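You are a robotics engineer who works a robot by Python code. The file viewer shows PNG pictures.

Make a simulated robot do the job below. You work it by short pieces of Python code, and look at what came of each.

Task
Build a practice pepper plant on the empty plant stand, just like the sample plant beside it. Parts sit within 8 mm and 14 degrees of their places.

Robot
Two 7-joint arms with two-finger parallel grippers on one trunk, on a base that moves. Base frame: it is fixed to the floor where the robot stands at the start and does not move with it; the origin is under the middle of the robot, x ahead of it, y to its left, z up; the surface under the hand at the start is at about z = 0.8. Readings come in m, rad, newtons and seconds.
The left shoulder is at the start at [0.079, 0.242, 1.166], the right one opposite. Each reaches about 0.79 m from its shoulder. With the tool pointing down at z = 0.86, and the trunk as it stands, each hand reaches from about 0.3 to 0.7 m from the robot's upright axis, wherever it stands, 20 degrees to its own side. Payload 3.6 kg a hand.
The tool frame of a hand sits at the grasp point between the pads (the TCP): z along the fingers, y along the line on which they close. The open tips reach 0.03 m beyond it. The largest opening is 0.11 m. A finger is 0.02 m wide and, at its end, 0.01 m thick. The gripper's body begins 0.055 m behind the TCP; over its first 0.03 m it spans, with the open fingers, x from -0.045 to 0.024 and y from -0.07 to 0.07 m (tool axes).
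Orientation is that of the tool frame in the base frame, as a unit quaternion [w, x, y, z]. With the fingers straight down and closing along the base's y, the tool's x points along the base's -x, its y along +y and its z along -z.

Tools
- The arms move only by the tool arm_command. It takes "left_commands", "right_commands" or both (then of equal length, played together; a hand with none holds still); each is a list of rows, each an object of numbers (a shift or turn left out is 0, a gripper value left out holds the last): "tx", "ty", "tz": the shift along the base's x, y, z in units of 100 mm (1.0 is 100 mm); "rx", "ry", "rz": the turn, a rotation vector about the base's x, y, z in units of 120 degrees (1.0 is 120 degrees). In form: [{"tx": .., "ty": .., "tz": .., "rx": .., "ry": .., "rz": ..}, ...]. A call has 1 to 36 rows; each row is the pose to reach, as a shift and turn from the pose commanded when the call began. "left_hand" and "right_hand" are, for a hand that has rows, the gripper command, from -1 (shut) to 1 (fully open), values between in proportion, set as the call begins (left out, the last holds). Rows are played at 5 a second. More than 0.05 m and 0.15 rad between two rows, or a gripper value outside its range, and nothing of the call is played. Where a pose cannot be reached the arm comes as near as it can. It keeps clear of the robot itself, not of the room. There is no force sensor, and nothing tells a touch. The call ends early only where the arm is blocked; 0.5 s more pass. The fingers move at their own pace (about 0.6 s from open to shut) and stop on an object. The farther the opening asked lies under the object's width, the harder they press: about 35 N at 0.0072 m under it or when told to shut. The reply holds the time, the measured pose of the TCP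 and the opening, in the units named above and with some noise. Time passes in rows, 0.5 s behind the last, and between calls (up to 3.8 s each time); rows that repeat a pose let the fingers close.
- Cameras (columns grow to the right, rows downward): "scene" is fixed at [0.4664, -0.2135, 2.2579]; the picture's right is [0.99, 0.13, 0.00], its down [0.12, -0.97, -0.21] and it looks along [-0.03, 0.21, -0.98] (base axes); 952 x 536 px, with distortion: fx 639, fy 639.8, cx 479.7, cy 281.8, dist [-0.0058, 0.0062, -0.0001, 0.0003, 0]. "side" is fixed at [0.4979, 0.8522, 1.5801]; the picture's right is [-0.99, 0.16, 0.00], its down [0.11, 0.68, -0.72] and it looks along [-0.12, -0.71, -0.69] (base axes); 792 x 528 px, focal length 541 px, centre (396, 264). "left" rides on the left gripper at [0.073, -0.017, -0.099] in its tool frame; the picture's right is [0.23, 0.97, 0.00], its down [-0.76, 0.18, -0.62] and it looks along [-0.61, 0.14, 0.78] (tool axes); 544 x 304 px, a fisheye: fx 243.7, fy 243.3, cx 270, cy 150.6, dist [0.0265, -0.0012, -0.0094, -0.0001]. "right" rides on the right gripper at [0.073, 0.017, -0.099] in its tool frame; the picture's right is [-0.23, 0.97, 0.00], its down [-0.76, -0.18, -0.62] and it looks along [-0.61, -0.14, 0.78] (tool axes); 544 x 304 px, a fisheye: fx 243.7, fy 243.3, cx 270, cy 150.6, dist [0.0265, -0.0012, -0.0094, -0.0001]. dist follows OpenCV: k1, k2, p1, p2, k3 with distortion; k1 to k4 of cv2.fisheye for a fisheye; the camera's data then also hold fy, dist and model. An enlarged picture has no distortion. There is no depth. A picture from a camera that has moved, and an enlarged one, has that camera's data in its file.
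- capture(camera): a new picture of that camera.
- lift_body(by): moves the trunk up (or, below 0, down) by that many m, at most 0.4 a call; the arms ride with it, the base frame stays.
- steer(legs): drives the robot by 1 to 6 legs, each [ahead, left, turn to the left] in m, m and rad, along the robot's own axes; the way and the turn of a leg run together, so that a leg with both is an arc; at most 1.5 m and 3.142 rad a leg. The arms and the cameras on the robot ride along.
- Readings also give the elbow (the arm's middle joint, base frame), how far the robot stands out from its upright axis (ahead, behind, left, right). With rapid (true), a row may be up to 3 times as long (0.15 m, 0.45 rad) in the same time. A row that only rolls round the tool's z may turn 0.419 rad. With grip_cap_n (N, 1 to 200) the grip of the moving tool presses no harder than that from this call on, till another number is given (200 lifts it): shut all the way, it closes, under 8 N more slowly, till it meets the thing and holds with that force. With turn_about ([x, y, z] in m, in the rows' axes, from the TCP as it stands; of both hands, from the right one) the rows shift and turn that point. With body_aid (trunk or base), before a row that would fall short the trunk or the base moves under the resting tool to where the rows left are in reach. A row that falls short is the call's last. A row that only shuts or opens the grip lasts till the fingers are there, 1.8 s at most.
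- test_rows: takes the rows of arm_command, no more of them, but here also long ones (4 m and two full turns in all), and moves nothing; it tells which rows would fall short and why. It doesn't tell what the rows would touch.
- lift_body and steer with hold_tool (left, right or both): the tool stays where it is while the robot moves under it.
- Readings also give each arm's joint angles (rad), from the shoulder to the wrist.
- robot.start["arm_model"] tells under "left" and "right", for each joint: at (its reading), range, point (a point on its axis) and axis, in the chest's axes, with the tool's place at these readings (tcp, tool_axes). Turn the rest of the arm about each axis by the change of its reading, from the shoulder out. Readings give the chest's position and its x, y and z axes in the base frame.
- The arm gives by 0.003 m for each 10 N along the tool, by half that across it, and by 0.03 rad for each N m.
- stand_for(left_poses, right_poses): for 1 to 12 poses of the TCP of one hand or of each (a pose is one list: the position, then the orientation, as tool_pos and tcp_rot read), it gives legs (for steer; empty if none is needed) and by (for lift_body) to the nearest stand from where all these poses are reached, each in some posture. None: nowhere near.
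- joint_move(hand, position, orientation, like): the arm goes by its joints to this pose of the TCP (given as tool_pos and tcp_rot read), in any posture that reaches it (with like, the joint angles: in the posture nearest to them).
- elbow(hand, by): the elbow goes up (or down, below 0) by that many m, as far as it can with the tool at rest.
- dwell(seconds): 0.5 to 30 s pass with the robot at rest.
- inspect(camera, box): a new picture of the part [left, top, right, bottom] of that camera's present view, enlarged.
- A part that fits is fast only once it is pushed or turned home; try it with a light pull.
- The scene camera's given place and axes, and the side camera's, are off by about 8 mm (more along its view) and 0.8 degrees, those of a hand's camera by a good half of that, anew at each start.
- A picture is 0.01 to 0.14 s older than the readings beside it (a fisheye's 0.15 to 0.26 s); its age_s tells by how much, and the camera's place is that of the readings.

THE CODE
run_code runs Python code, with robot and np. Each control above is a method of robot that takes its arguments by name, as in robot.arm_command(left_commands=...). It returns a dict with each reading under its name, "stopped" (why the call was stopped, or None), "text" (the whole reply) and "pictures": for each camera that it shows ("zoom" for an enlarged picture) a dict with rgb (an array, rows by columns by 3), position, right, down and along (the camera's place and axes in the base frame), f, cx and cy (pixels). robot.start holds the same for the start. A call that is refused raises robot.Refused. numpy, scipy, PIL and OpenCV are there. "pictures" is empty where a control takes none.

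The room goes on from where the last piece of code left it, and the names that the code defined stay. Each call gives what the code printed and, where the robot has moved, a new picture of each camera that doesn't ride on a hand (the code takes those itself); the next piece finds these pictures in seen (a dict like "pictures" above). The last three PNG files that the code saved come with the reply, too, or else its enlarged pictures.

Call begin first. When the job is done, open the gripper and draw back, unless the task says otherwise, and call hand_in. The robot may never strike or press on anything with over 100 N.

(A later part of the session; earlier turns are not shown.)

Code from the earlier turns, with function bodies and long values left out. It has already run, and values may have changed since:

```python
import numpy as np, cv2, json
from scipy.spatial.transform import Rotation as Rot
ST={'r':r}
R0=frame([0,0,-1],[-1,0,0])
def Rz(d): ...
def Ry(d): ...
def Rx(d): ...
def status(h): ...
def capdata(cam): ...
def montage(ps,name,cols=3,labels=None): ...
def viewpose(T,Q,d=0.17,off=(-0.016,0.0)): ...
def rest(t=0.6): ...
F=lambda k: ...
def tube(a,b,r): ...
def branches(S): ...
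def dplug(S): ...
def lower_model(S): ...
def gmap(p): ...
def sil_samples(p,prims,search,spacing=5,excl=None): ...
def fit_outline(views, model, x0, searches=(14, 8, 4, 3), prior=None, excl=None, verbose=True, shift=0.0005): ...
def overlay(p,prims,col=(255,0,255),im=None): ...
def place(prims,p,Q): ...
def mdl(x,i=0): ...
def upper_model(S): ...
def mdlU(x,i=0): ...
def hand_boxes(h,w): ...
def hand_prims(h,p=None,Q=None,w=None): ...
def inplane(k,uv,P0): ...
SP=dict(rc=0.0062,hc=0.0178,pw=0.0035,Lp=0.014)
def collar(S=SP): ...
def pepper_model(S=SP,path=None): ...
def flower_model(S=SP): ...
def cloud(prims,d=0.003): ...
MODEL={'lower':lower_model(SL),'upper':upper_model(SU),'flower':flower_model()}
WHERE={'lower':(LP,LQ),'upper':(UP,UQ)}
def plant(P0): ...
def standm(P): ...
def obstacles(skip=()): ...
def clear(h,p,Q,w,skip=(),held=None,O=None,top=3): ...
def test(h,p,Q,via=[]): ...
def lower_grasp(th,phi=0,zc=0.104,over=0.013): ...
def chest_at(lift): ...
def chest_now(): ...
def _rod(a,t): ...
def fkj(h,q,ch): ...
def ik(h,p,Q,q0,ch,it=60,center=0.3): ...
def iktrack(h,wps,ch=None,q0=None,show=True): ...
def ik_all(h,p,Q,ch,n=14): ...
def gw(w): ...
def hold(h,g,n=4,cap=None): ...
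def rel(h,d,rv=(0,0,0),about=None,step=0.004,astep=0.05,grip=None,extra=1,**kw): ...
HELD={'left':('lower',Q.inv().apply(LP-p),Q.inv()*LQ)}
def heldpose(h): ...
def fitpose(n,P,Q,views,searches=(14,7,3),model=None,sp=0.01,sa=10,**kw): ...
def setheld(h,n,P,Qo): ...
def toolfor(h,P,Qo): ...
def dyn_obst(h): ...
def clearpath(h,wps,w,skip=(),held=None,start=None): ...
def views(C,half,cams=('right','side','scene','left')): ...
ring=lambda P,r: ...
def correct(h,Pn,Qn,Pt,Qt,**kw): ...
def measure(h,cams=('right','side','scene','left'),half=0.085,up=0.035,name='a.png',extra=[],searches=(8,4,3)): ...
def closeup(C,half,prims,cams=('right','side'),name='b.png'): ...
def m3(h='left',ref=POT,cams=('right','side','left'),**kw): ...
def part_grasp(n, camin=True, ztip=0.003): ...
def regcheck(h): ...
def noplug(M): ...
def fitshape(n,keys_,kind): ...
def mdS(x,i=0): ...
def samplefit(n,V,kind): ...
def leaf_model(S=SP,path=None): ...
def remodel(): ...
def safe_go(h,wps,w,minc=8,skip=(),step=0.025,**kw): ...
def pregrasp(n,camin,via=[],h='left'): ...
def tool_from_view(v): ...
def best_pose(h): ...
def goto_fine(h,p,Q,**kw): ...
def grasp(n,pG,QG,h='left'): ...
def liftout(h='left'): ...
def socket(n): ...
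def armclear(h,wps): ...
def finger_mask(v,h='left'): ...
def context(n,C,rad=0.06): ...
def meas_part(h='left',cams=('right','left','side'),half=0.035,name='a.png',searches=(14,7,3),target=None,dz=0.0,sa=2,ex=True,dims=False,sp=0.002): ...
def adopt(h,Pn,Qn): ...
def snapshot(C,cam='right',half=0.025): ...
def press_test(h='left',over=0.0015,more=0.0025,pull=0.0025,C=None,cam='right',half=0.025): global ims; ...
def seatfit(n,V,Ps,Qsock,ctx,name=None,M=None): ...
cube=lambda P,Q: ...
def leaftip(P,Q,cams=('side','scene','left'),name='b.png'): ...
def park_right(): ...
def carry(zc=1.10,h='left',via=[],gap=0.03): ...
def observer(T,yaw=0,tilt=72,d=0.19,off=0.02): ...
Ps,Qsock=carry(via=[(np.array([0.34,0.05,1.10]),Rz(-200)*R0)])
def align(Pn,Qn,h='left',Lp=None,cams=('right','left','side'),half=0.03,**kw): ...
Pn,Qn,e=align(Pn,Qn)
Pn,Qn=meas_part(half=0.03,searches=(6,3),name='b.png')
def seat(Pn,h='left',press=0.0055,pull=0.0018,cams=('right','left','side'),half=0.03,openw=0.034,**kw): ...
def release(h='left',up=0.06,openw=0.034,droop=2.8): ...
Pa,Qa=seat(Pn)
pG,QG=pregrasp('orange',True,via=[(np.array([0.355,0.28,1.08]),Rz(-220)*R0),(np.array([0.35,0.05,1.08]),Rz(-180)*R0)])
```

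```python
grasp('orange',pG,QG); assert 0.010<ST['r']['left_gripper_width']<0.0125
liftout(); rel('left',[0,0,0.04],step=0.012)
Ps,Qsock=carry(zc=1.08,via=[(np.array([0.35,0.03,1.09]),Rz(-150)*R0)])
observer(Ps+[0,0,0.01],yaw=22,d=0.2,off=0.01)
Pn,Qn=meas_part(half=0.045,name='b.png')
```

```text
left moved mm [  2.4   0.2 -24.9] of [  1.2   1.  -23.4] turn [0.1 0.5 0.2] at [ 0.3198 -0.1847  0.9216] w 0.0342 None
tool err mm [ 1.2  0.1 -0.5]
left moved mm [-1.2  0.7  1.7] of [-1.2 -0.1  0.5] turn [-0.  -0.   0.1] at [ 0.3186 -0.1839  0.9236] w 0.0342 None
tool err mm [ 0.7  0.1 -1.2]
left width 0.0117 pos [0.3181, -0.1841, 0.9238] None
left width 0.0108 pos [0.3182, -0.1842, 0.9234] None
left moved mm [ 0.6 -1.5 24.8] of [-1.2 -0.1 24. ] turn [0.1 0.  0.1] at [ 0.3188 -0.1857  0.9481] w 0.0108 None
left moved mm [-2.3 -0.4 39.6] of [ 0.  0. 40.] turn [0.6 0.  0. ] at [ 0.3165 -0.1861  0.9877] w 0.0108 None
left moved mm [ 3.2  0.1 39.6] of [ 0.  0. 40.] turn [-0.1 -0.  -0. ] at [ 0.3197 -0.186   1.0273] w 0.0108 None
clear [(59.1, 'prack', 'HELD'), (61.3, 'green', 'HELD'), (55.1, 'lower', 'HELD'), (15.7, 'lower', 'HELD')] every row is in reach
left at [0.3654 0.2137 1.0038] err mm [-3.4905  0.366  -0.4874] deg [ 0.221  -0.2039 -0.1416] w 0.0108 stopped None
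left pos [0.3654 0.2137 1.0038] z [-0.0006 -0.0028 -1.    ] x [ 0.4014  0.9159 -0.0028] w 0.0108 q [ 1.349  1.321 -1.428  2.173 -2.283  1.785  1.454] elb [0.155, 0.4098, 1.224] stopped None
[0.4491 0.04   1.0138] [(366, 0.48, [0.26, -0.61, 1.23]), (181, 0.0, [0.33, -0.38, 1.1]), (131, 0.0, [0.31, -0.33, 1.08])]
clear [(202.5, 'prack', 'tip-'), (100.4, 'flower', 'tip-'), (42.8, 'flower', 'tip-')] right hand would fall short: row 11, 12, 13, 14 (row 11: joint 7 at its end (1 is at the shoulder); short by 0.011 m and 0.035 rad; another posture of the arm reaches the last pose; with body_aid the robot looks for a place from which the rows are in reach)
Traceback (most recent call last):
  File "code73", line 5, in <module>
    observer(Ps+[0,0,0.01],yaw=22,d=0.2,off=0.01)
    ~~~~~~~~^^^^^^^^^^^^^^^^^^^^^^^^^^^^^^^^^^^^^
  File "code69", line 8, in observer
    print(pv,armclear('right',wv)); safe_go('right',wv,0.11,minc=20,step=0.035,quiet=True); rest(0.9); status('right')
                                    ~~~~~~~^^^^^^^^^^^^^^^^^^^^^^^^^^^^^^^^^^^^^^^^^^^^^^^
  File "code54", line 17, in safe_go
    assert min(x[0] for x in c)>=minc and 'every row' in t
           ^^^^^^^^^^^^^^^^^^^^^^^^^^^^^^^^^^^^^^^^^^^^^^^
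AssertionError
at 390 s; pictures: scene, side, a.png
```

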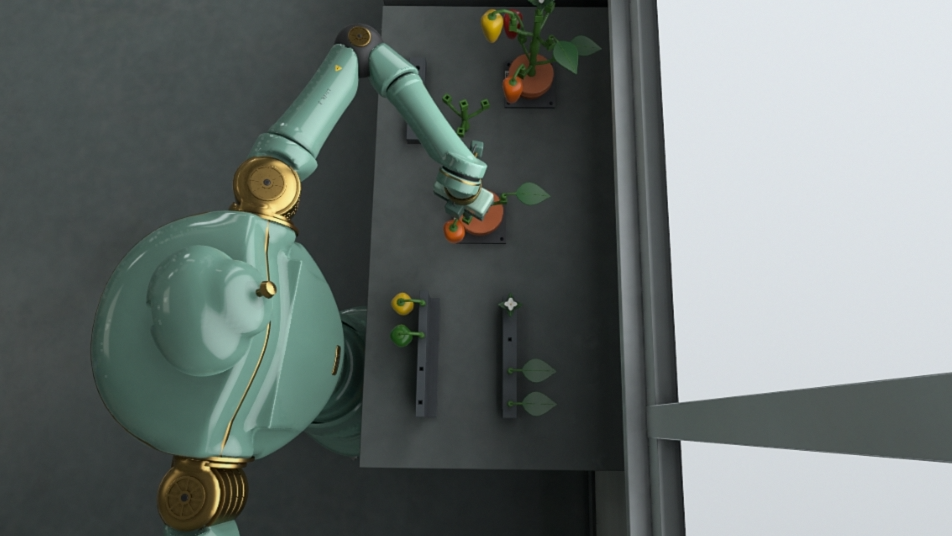

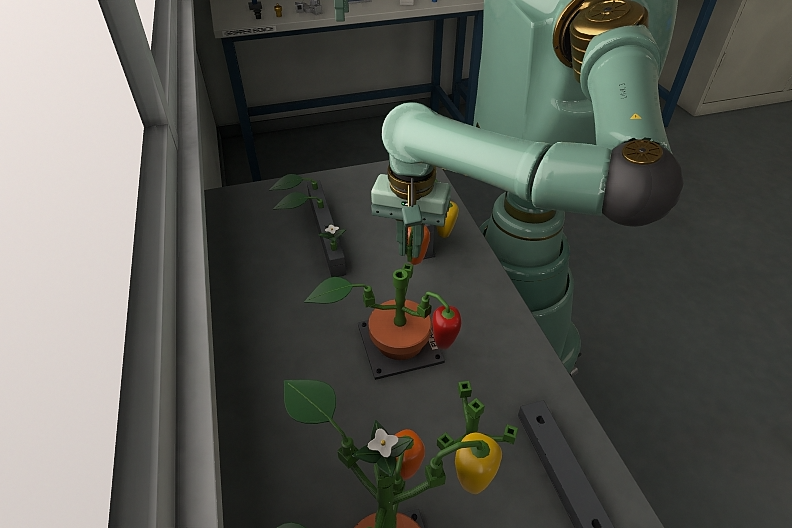

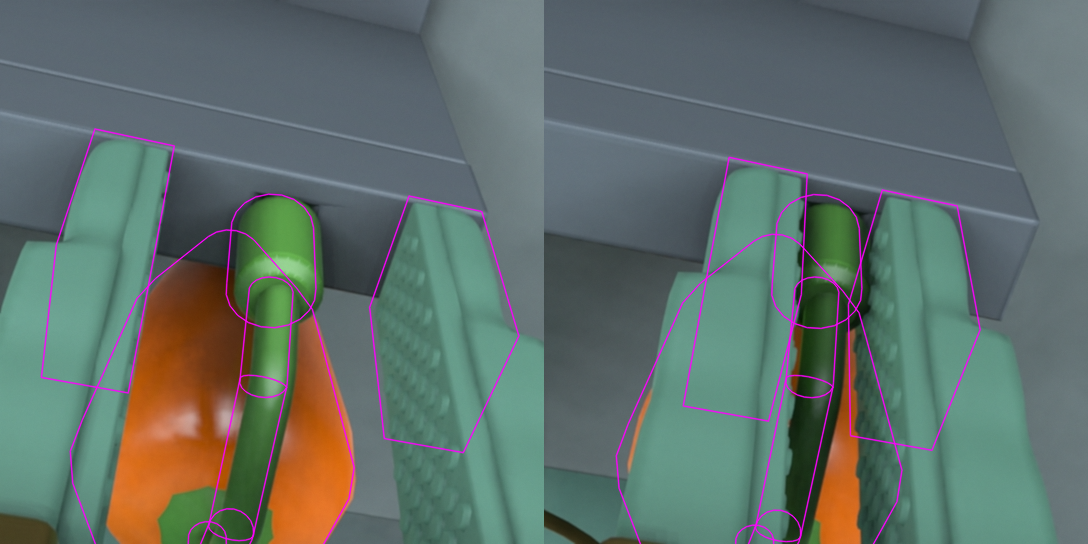

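```python
def observer(T,yaw=0,tilt=72,d=0.19,off=0.02,rolls=(0,-25,25,-45,45)):
    for roll in rolls:
        Qv=Rz(yaw)*Rx(tilt)*R0*Rz(roll); pv=viewpose(T,Qv,d,(off,0))
        wv=[(np.array([0.42,-0.25,1.13]),Rx(40)*R0),(pv-Qv.apply([0,0,0.07])+[0,0,0.03],Qv),(pv,Qv)]
        if 'every row' in test('right',*wv[-1],via=wv[:-1]): break
    print('roll',roll,pv,armclear('right',wv)); safe_go('right',wv,0.11,minc=20,step=0.035,quiet=True); rest(0.9); status('right')
observer(Ps+[0,0,0.01],yaw=22,d=0.2,off=0.01)
Pn,Qn=meas_part(half=0.045,name='b.png')
```

```text
roll 25 [0.4487 0.0385 1.0098] [(366, 0.48, [0.26, -0.61, 1.23]), (177, 0.15, [0.33, -0.39, 1.11]), (127, 0.11, [0.32, -0.34, 1.09])]
clear [(202.5, 'prack', 'tip-'), (107.5, 'flower', 'tip-'), (53.6, 'flower', 'tip-')] every row is in reach
right at [0.4513 0.0371 1.0084] err mm [ 2.5867 -1.3587 -1.3729] deg [-0.1723 -0.1701 -0.0379] w 0.1099 stopped None
right pos [0.4505 0.0386 1.0077] z [-0.3548  0.8811 -0.3127] x [-0.8906 -0.2166  0.3999] w 0.1099 q [ 1.141  0.012 -1.276  1.009 -1.258  1.211 -2.915] elb [0.3275, -0.3476, 1.1015] stopped None
fit: [(245, 0.43), (140, 0.29), (137, 0.29)] shifts mm []
  seat off (socket axes) mm [ 1.36 -3.24 29.2 ] tip [ 1.3  -3.16 14.9 ] deg [ 0.3   0.22 -0.35] | vs hand [-0.3 -0.  -0.8] shifts [-0.2  0.4 -0.7  0.2 -1.   0.4 -0.   0.2  0. ]
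at 395 s; pictures: scene, side, b.png
```

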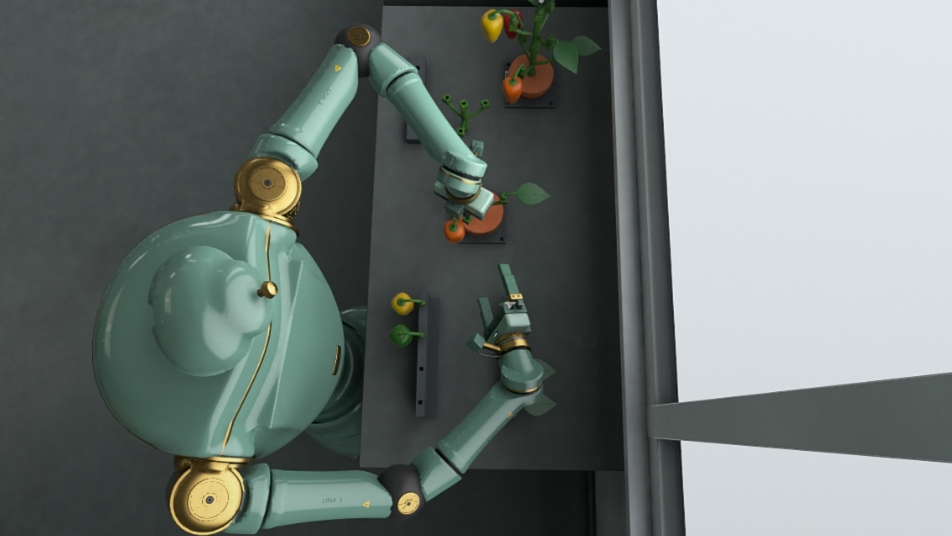

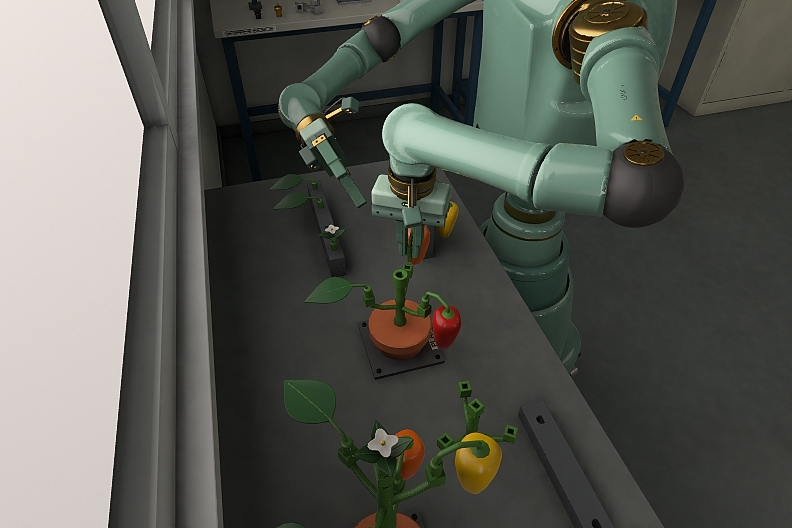

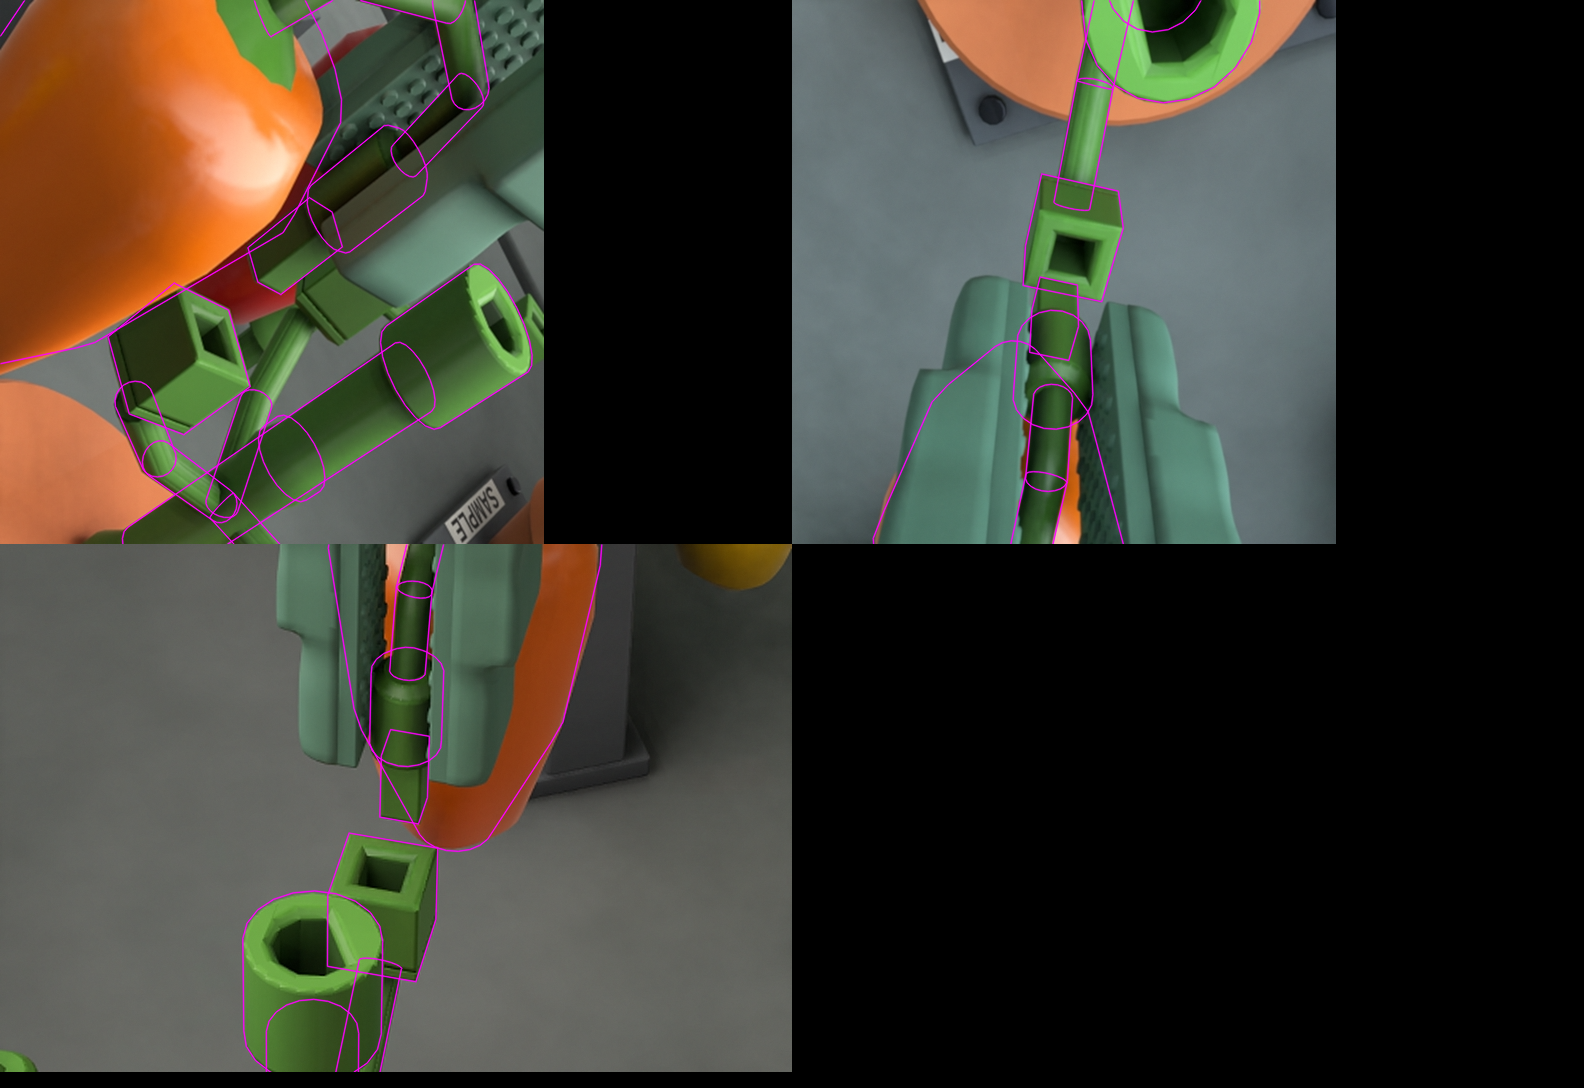

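```python
def halfway(Pn,Qn,depth=0.007,Lp=None,cams=('right','left','side'),half=0.03,**kw):
    Pn,Qn,e=align(Pn,Qn,Lp=Lp,cams=cams,half=half,**kw); assert np.hypot(*e[:2])<0.0007
    rel('left',[e[0],e[1],0]); rel('left',[0,0,e[2]-depth],step=0.0015); rest(0.6)
    return meas_part('left',cams,half=half,searches=(6,3),name='b.png',**kw)
Pn,Qn=halfway(Pn,Qn)
```

```text
in hand mm [-0.7 -0.3 33.1]
left moved mm [  3.6  -0.8 -12.5] of [  3.6  -0.1 -11.9] turn [-0.1  0.1  0.4] at [0.3692 0.2134 0.9913] w 0.0108 None
fit: [(183, 0.35), (141, 0.28), (101, 0.3)] shifts mm []
  seat off (socket axes) mm [-0.85  0.08 16.45] tip [-0.86  0.14  2.15] deg [ 0.23  0.08 -0.76] | vs hand [-0.3  2.  -0.1] shifts [-0.2 -0.1 -0.5  0.9 -1.8  0.2 -0.   0.1 -0.5]
left moved mm [0.  0.1 0. ] of [-0.5 -0.7  0. ] turn [0. 0. 0.] at [0.369  0.2135 0.9915] w 0.0108 None
fit: [(184, 0.37), (145, 0.31), (97, 0.32)] shifts mm []
  seat off (socket axes) mm [-0.63  0.31 16.68] tip [-0.74  0.37  2.38] deg [0.23 0.43 0.52] | vs hand [-0.2  1.7  0.1] shifts [-0.2 -0.1 -0.5  1.  -1.9  0.3 -0.   0.1 -0.5]
left moved mm [-0.4 -1.2  0.6] of [-0.6 -0.5  0. ] turn [0. 0. 0.] at [0.3686 0.2123 0.9921] w 0.0108 None
fit: [(185, 0.39), (142, 0.25), (99, 0.36)] shifts mm []
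  seat off (socket axes) mm [ 2.54  2.24 18.29] tip [2.26 2.29 3.99] deg [ 0.22  1.14 -0.52] | vs hand [ 1.2 -0.7  1.6] shifts [-0.2 -0.1 -0.5  0.2 -2.2  0.1 -0.   0.1 -0.5]
left moved mm [-0.4  2.2 -0.5] of [-1.2  3.   0. ] turn [0. 0. 0.] at [0.3682 0.2145 0.9915] w 0.0108 None
fit: [(183, 0.37), (135, 0.29), (110, 0.33)] shifts mm []
  seat off (socket axes) mm [-2.49 -2.2  18.01] tip [-3.09 -2.15  3.72] deg [0.19 2.42 0.25] | vs hand [0.2 2.2 1.4] shifts [-0.2  0.  -0.7 -0.1 -0.9  0.2  0.   0.1 -0.5]
left moved mm [-0.6 -3.1  0.6] of [ 0.7 -3.7  0. ] turn [0. 0. 0.] at [0.3678 0.2113 0.9921] w 0.0108 None
Traceback (most recent call last):
  File "code75", line 6, in <module>
    Pn,Qn=halfway(Pn,Qn)
          ~~~~~~~^^^^^^^
  File "code75", line 3, in halfway
    Pn,Qn,e=align(Pn,Qn,Lp=Lp,cams=cams,half=half,**kw); assert np.hypot(*e[:2])<0.0007
                                                                ^^^^^^^^^^^^^^^^^^^^^^^
AssertionError
at 401 s; pictures: scene, side, a.png
```

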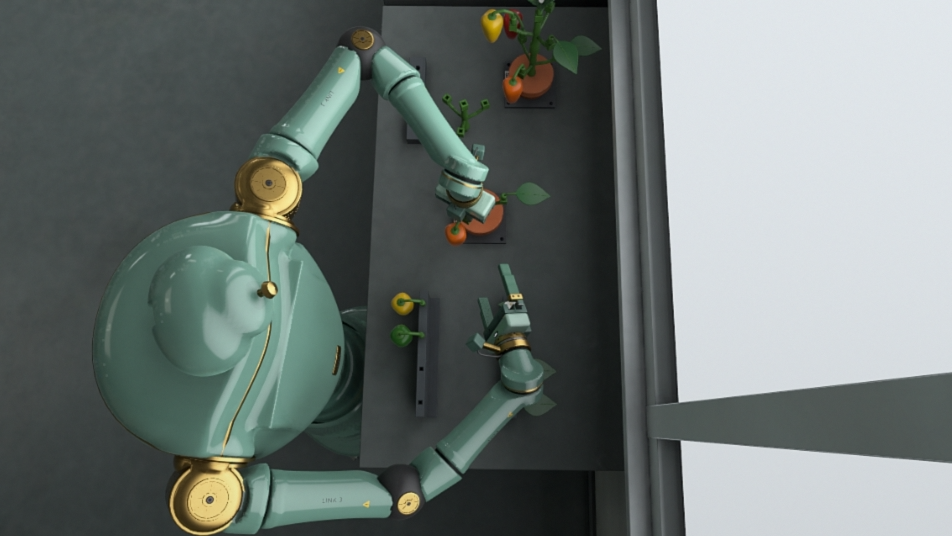

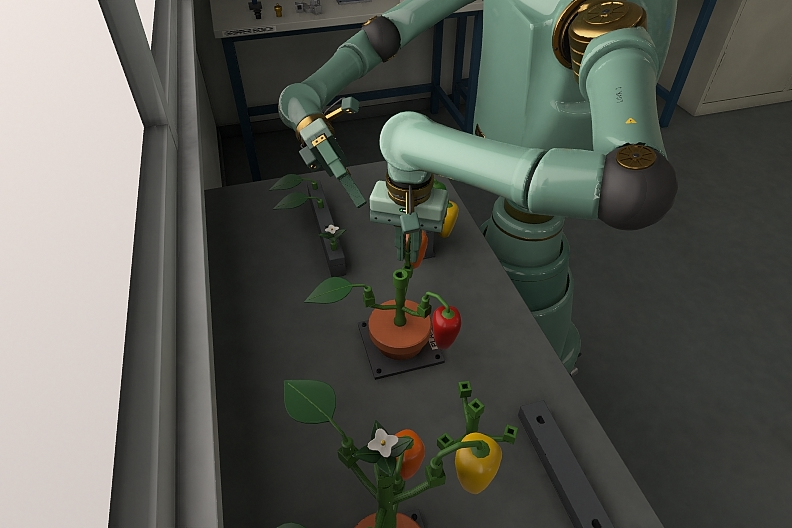

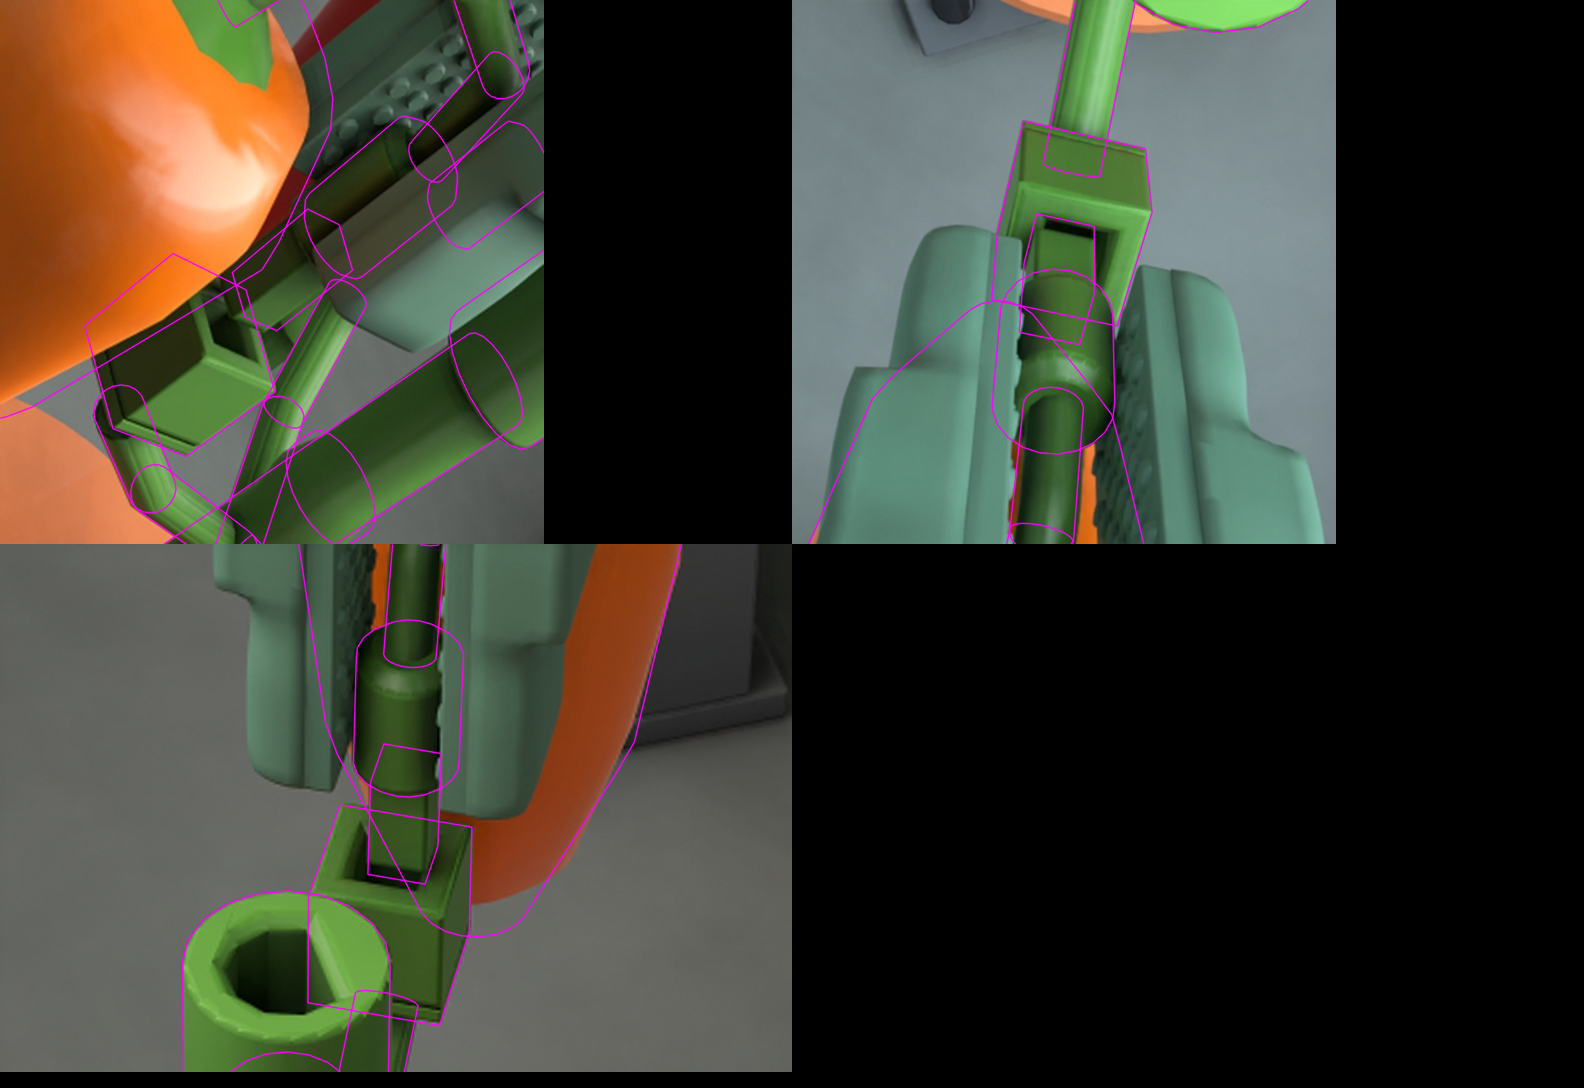

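```python
def meas_part(h='left',cams=('right','left','side'),half=0.035,name='a.png',searches=(14,7,3),target=None,dz=0.0,sa=2,ex=True,lock=False,sp=0.002):
    n=HELD[h][0]; Ps,Qsock=target or socket(n); p,Q=tool_from_view(F(dict(capdata(h),cam=h))); P=p+Q.apply(HELD[h][1]); C=(P+Ps)/2+[0,0,dz]
    V=views(C,half,cams); io=cams.index(h); p,Q=tool_from_view(V[io]); P=p+Q.apply(HELD[h][1]); Qo=Q*HELD[h][2]
    ctx=context(n,C); M=MODEL[n]; nv=len(V); yt=Q.apply([0,1,0]); sig=np.repeat([0.001 if c==h else 0.0005 for c in cams],3)
    def pq(x): return P+x[:3],Rot.from_rotvec(x[3:6]*20)*Qo
    def md(x,i): return [(v+x[6+3*i:9+3*i],w) for v,w in place(M,*pq(x))+ctx]
    def prior(x):
        Pn,Qn=pq(x); inh=x[:3]+x[6+3*io:9+3*io]
        if lock: return np.r_[inh/0.00001,x[3:6]*20/0.0002,x[6:]/sig]
        return np.r_[inh/sp,x[3:6]*20/np.radians(sa),x[6:]/sig,(Qn.apply([0,0,1])@yt)/0.001]
    x,V=fit_outline(V,md,np.zeros(6+3*nv),searches=searches,shift=0,excl=[finger_mask(v,h) for v in V] if ex else None,prior=prior)
    Pn,Qn=pq(x); e=Qsock.inv().apply(Pn-Ps); tipe=Qsock.inv().apply(Pn+Qn.apply([0,0,-(SP['Lp'] if n!='upper' else 0.0212)])-Ps); ea=np.degrees((Qsock.inv()*Qn).as_rotvec())
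    print('  seat off (socket axes) mm',np.round(e*1000,2),'tip',np.round(tipe*1000,2),'deg',np.round(ea,2),'| vs hand',np.round(x[:3]*1000,1),'shifts',np.round(x[6:]*1000,1))
    if name: montage([overlay(v,md(x,i)) for i,v in enumerate(V)],name,2)
    ST['V']=V; ST['hp']=(p-x[6+3*io:9+3*io],Q); ST['x']=x; return Pn,Qn
def align(Pn,Qn,h='left',Lp=None,cams=('right','left','side'),half=0.04,**kw):
    Lp=Lp or SP['Lp']; n=HELD[h][0]; Ps,Qsock=socket(n); adopt(h,Pn,Qn)
    correct(h,Pn,Qn,Ps+[0,0,Lp+0.0035],Qsock); rest(0.7)
    for it in range(4):
        Pn,Qn=meas_part(h,cams,half=half,searches=(12,6,3),lock=True,**kw); e=Ps-(Pn+Qn.apply([0,0,-Lp]))
        if np.hypot(*e[:2])<0.0008 or it==3: break
        rel(h,[e[0]*0.8,e[1]*0.8,0]); rest(0.6)
    return Pn,Qn,e
def halfway(Pn,Qn,depth=0.007,Lp=None,cams=('right','left','side'),half=0.04,**kw):
    Pn,Qn,e=align(Pn,Qn,Lp=Lp,cams=cams,half=half,**kw); assert np.hypot(*e[:2])<0.0008
    rel('left',[e[0]*0.5,e[1]*0.5,e[2]-depth],step=0.0015); rest(0.6)
    return meas_part('left',cams,half=half,searches=(6,3),name='b.png',lock=True,**kw)
rel('left',[0,0,0.012]); rest(0.7); Pn,Qn=meas_part(half=0.045,name='c.png'); adopt('left',Pn,Qn)
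Pn,Qn,e=align(Pn,Qn)
```

```text
left moved mm [ 1.4  0.7 13. ] of [ 0.  0. 12.] turn [0. 0. 0.] at [0.3691 0.2121 1.0051] w 0.0108 None
fit: [(236, 0.42), (139, 0.24), (135, 0.29)] shifts mm []
  seat off (socket axes) mm [ 1.45  0.24 29.86] tip [ 1.39  0.27 15.56] deg [ 0.13  0.24 -0.19] | vs hand [0.1 1.3 0.6] shifts [-0.3  0.9 -1.   0.2 -1.7 -0.1  0.   0.3  0.1]
  in hand mm [-0.9  0.1 32.5]
  in hand mm [-0.9  0.1 32.5]
left moved mm [  1.1   1.2 -13.2] of [  0.4   1.5 -12.1] turn [0.1 0.6 0.1] at [0.3703 0.2133 0.9915] w 0.0108 None
fit: [(240, 0.43), (126, 0.37), (108, 0.31)] shifts mm []
  seat off (socket axes) mm [-0.3   0.46 16.67] tip [-0.27  0.37  2.37] deg [-0.34 -0.14 -0.13] | vs hand [ 1.4  1.2 -0.4] shifts [-0.3  0.6 -0.9 -1.4 -1.2  0.4 -0.   0.1 -0.4]
at 405 s; pictures: scene, side, c.png, a.png
```

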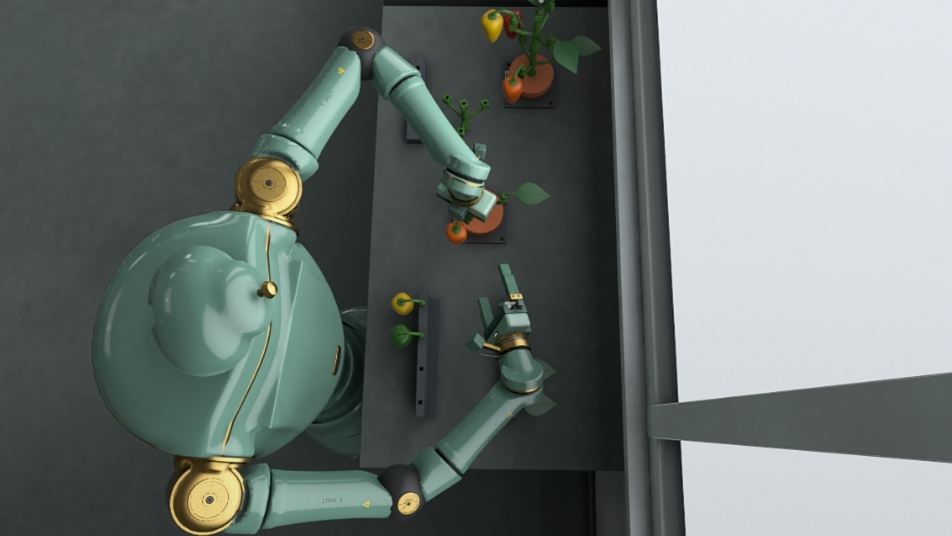

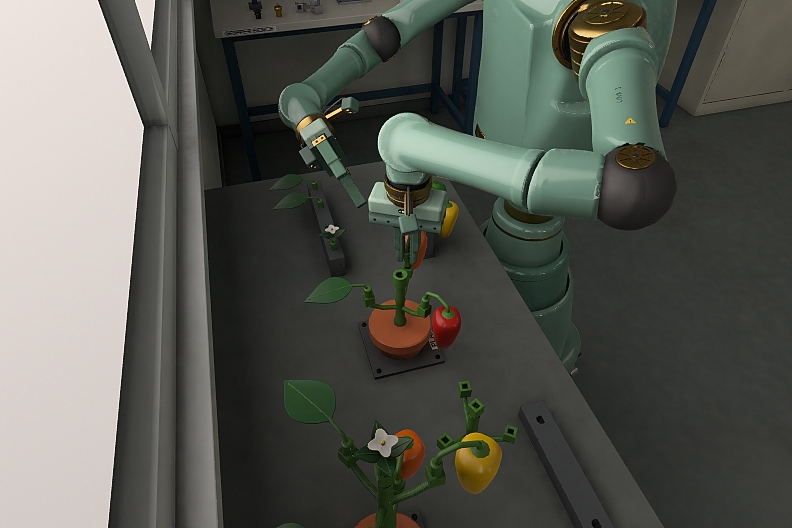

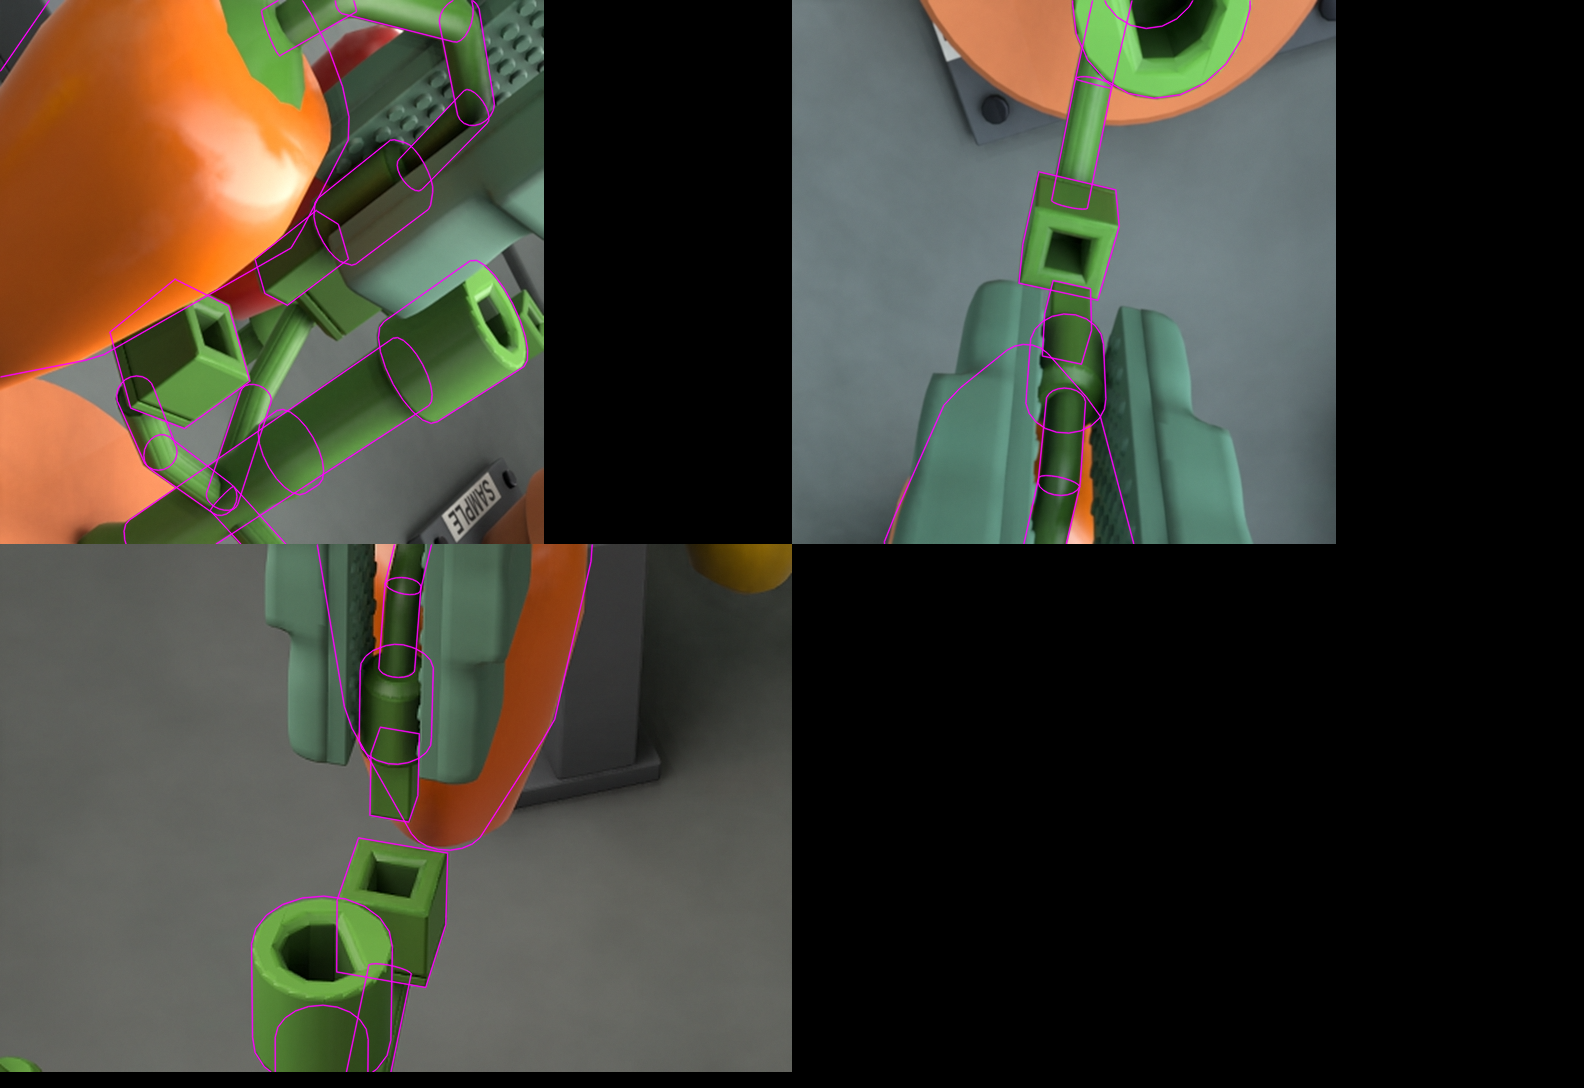

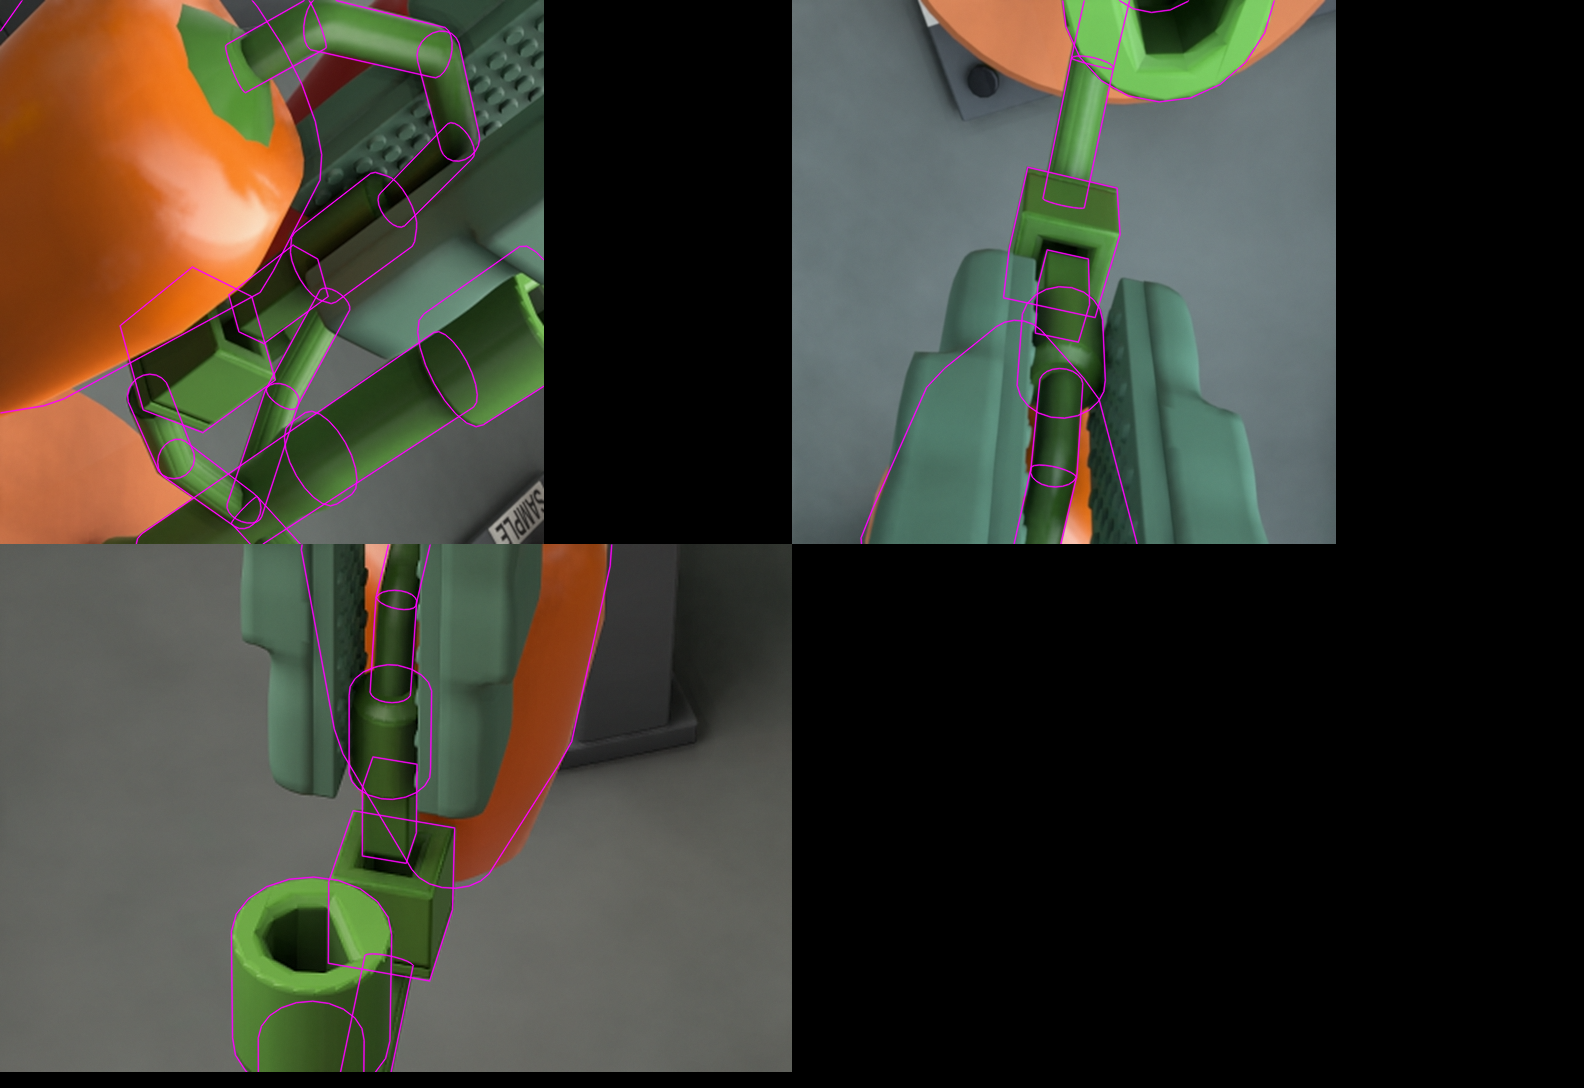

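```python
rel('left',[e[0]*0.5,e[1]*0.5,e[2]-0.007],step=0.0015); rest(0.6)
Pn,Qn=meas_part(half=0.04,searches=(6,3),name='c.png',lock=True)
assert Pn[2]-Ps[2]<0.009
Pa,Qa=seat(Pn,half=0.04,lock=True)
if abs(Pa[2]-Ps[2])<0.0015: release()
```

```text
left moved mm [-1.6  0.9 -8.6] of [-0.2 -0.1 -9.4] turn [-0.1 -0.1 -0.1] at [0.3685 0.2142 0.9833] w 0.0108 None
fit: [(200, 0.52), (100, 0.28), (98, 0.25)] shifts mm []
  seat off (socket axes) mm [-0.19 -0.39  8.58] tip [-0.19 -0.41 -5.72] deg [-0.09 -0.01 -0.21] | vs hand [-0.6  1.4 -0.9] shifts [-0.5  1.2 -1.2  0.6 -1.4  0.9 -0.   0.1 -0.4]
left moved mm [ 0.1 -0.3 -7.7] of [ 0.   0.  -8.6] turn [ 0.2 -0.1  0.1] at [0.3686 0.2139 0.9756] w 0.0108 None
left moved mm [-0.1  0.   0. ] of [ 0.   0.  -5.5] turn [-0.  -0.2  0. ] at [0.3685 0.2139 0.9756] w 0.0108 None
pressed
fit: [(215, 0.72), (121, 0.31), (90, 0.21)] shifts mm []
  seat off (socket axes) mm [ 0.15 -0.16  0.24] tip [  0.09  -0.14 -14.06] deg [ 0.07  0.26 -0.13] | vs hand [-1.1  0.7  1. ] shifts [-1.1  1.1 -1.   1.1 -0.7 -1.  -0.   0.2 -0.3]
left moved mm [ 0.6 -0.5  0.2] of [0.  0.  7.3] turn [ 0.   0.4 -0. ] at [0.3691 0.2134 0.9757] w 0.0108 None
pulled
fit: [(163, 0.57), (120, 0.31), (89, 0.24)] shifts mm []
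  seat off (socket axes) mm [ 0.18 -0.33  1.18] tip [  0.2   -0.37 -13.12] deg [-0.17 -0.09 -0.25] | vs hand [-0.5  1.6  0.3] shifts [ 1.   0.6 -0.8  0.5 -1.6 -0.3 -0.   0.2 -0.3]
rise mm 0.94
left moved mm [ 0.2 -0.3 -1.4] of [ 0.   0.  -5.8] turn [ 0.  -0.3  0. ] at [0.3693 0.2131 0.9745] w 0.0108 None
left moved mm [0.  0.1 0. ] of [0.  0.  3.5] turn [ 0.1  0.1 -0. ] at [0.3693 0.2132 0.9745] w 0.0108 None
left width 0.0337 pos [0.3699, 0.2118, 0.9735] None
left moved mm [-2.1  1.4 59.9] of [ 0.  0. 60.] turn [-0.  -0.  -0.2] at [0.3678 0.2132 1.0334] w 0.0337 None
fit: [(197, 0.42), (62, 0.29), (113, 0.23)] shifts mm []
orange seat off mm [0.9 0.3 0.2] deg [1.33 0.33 1.16] shifts [ 1.2  0.4 -0.8  0.   0.1 -0.4  0.4 -0.7  0.3]
at 421 s; pictures: scene, side, c.png, b.png, a.png
```

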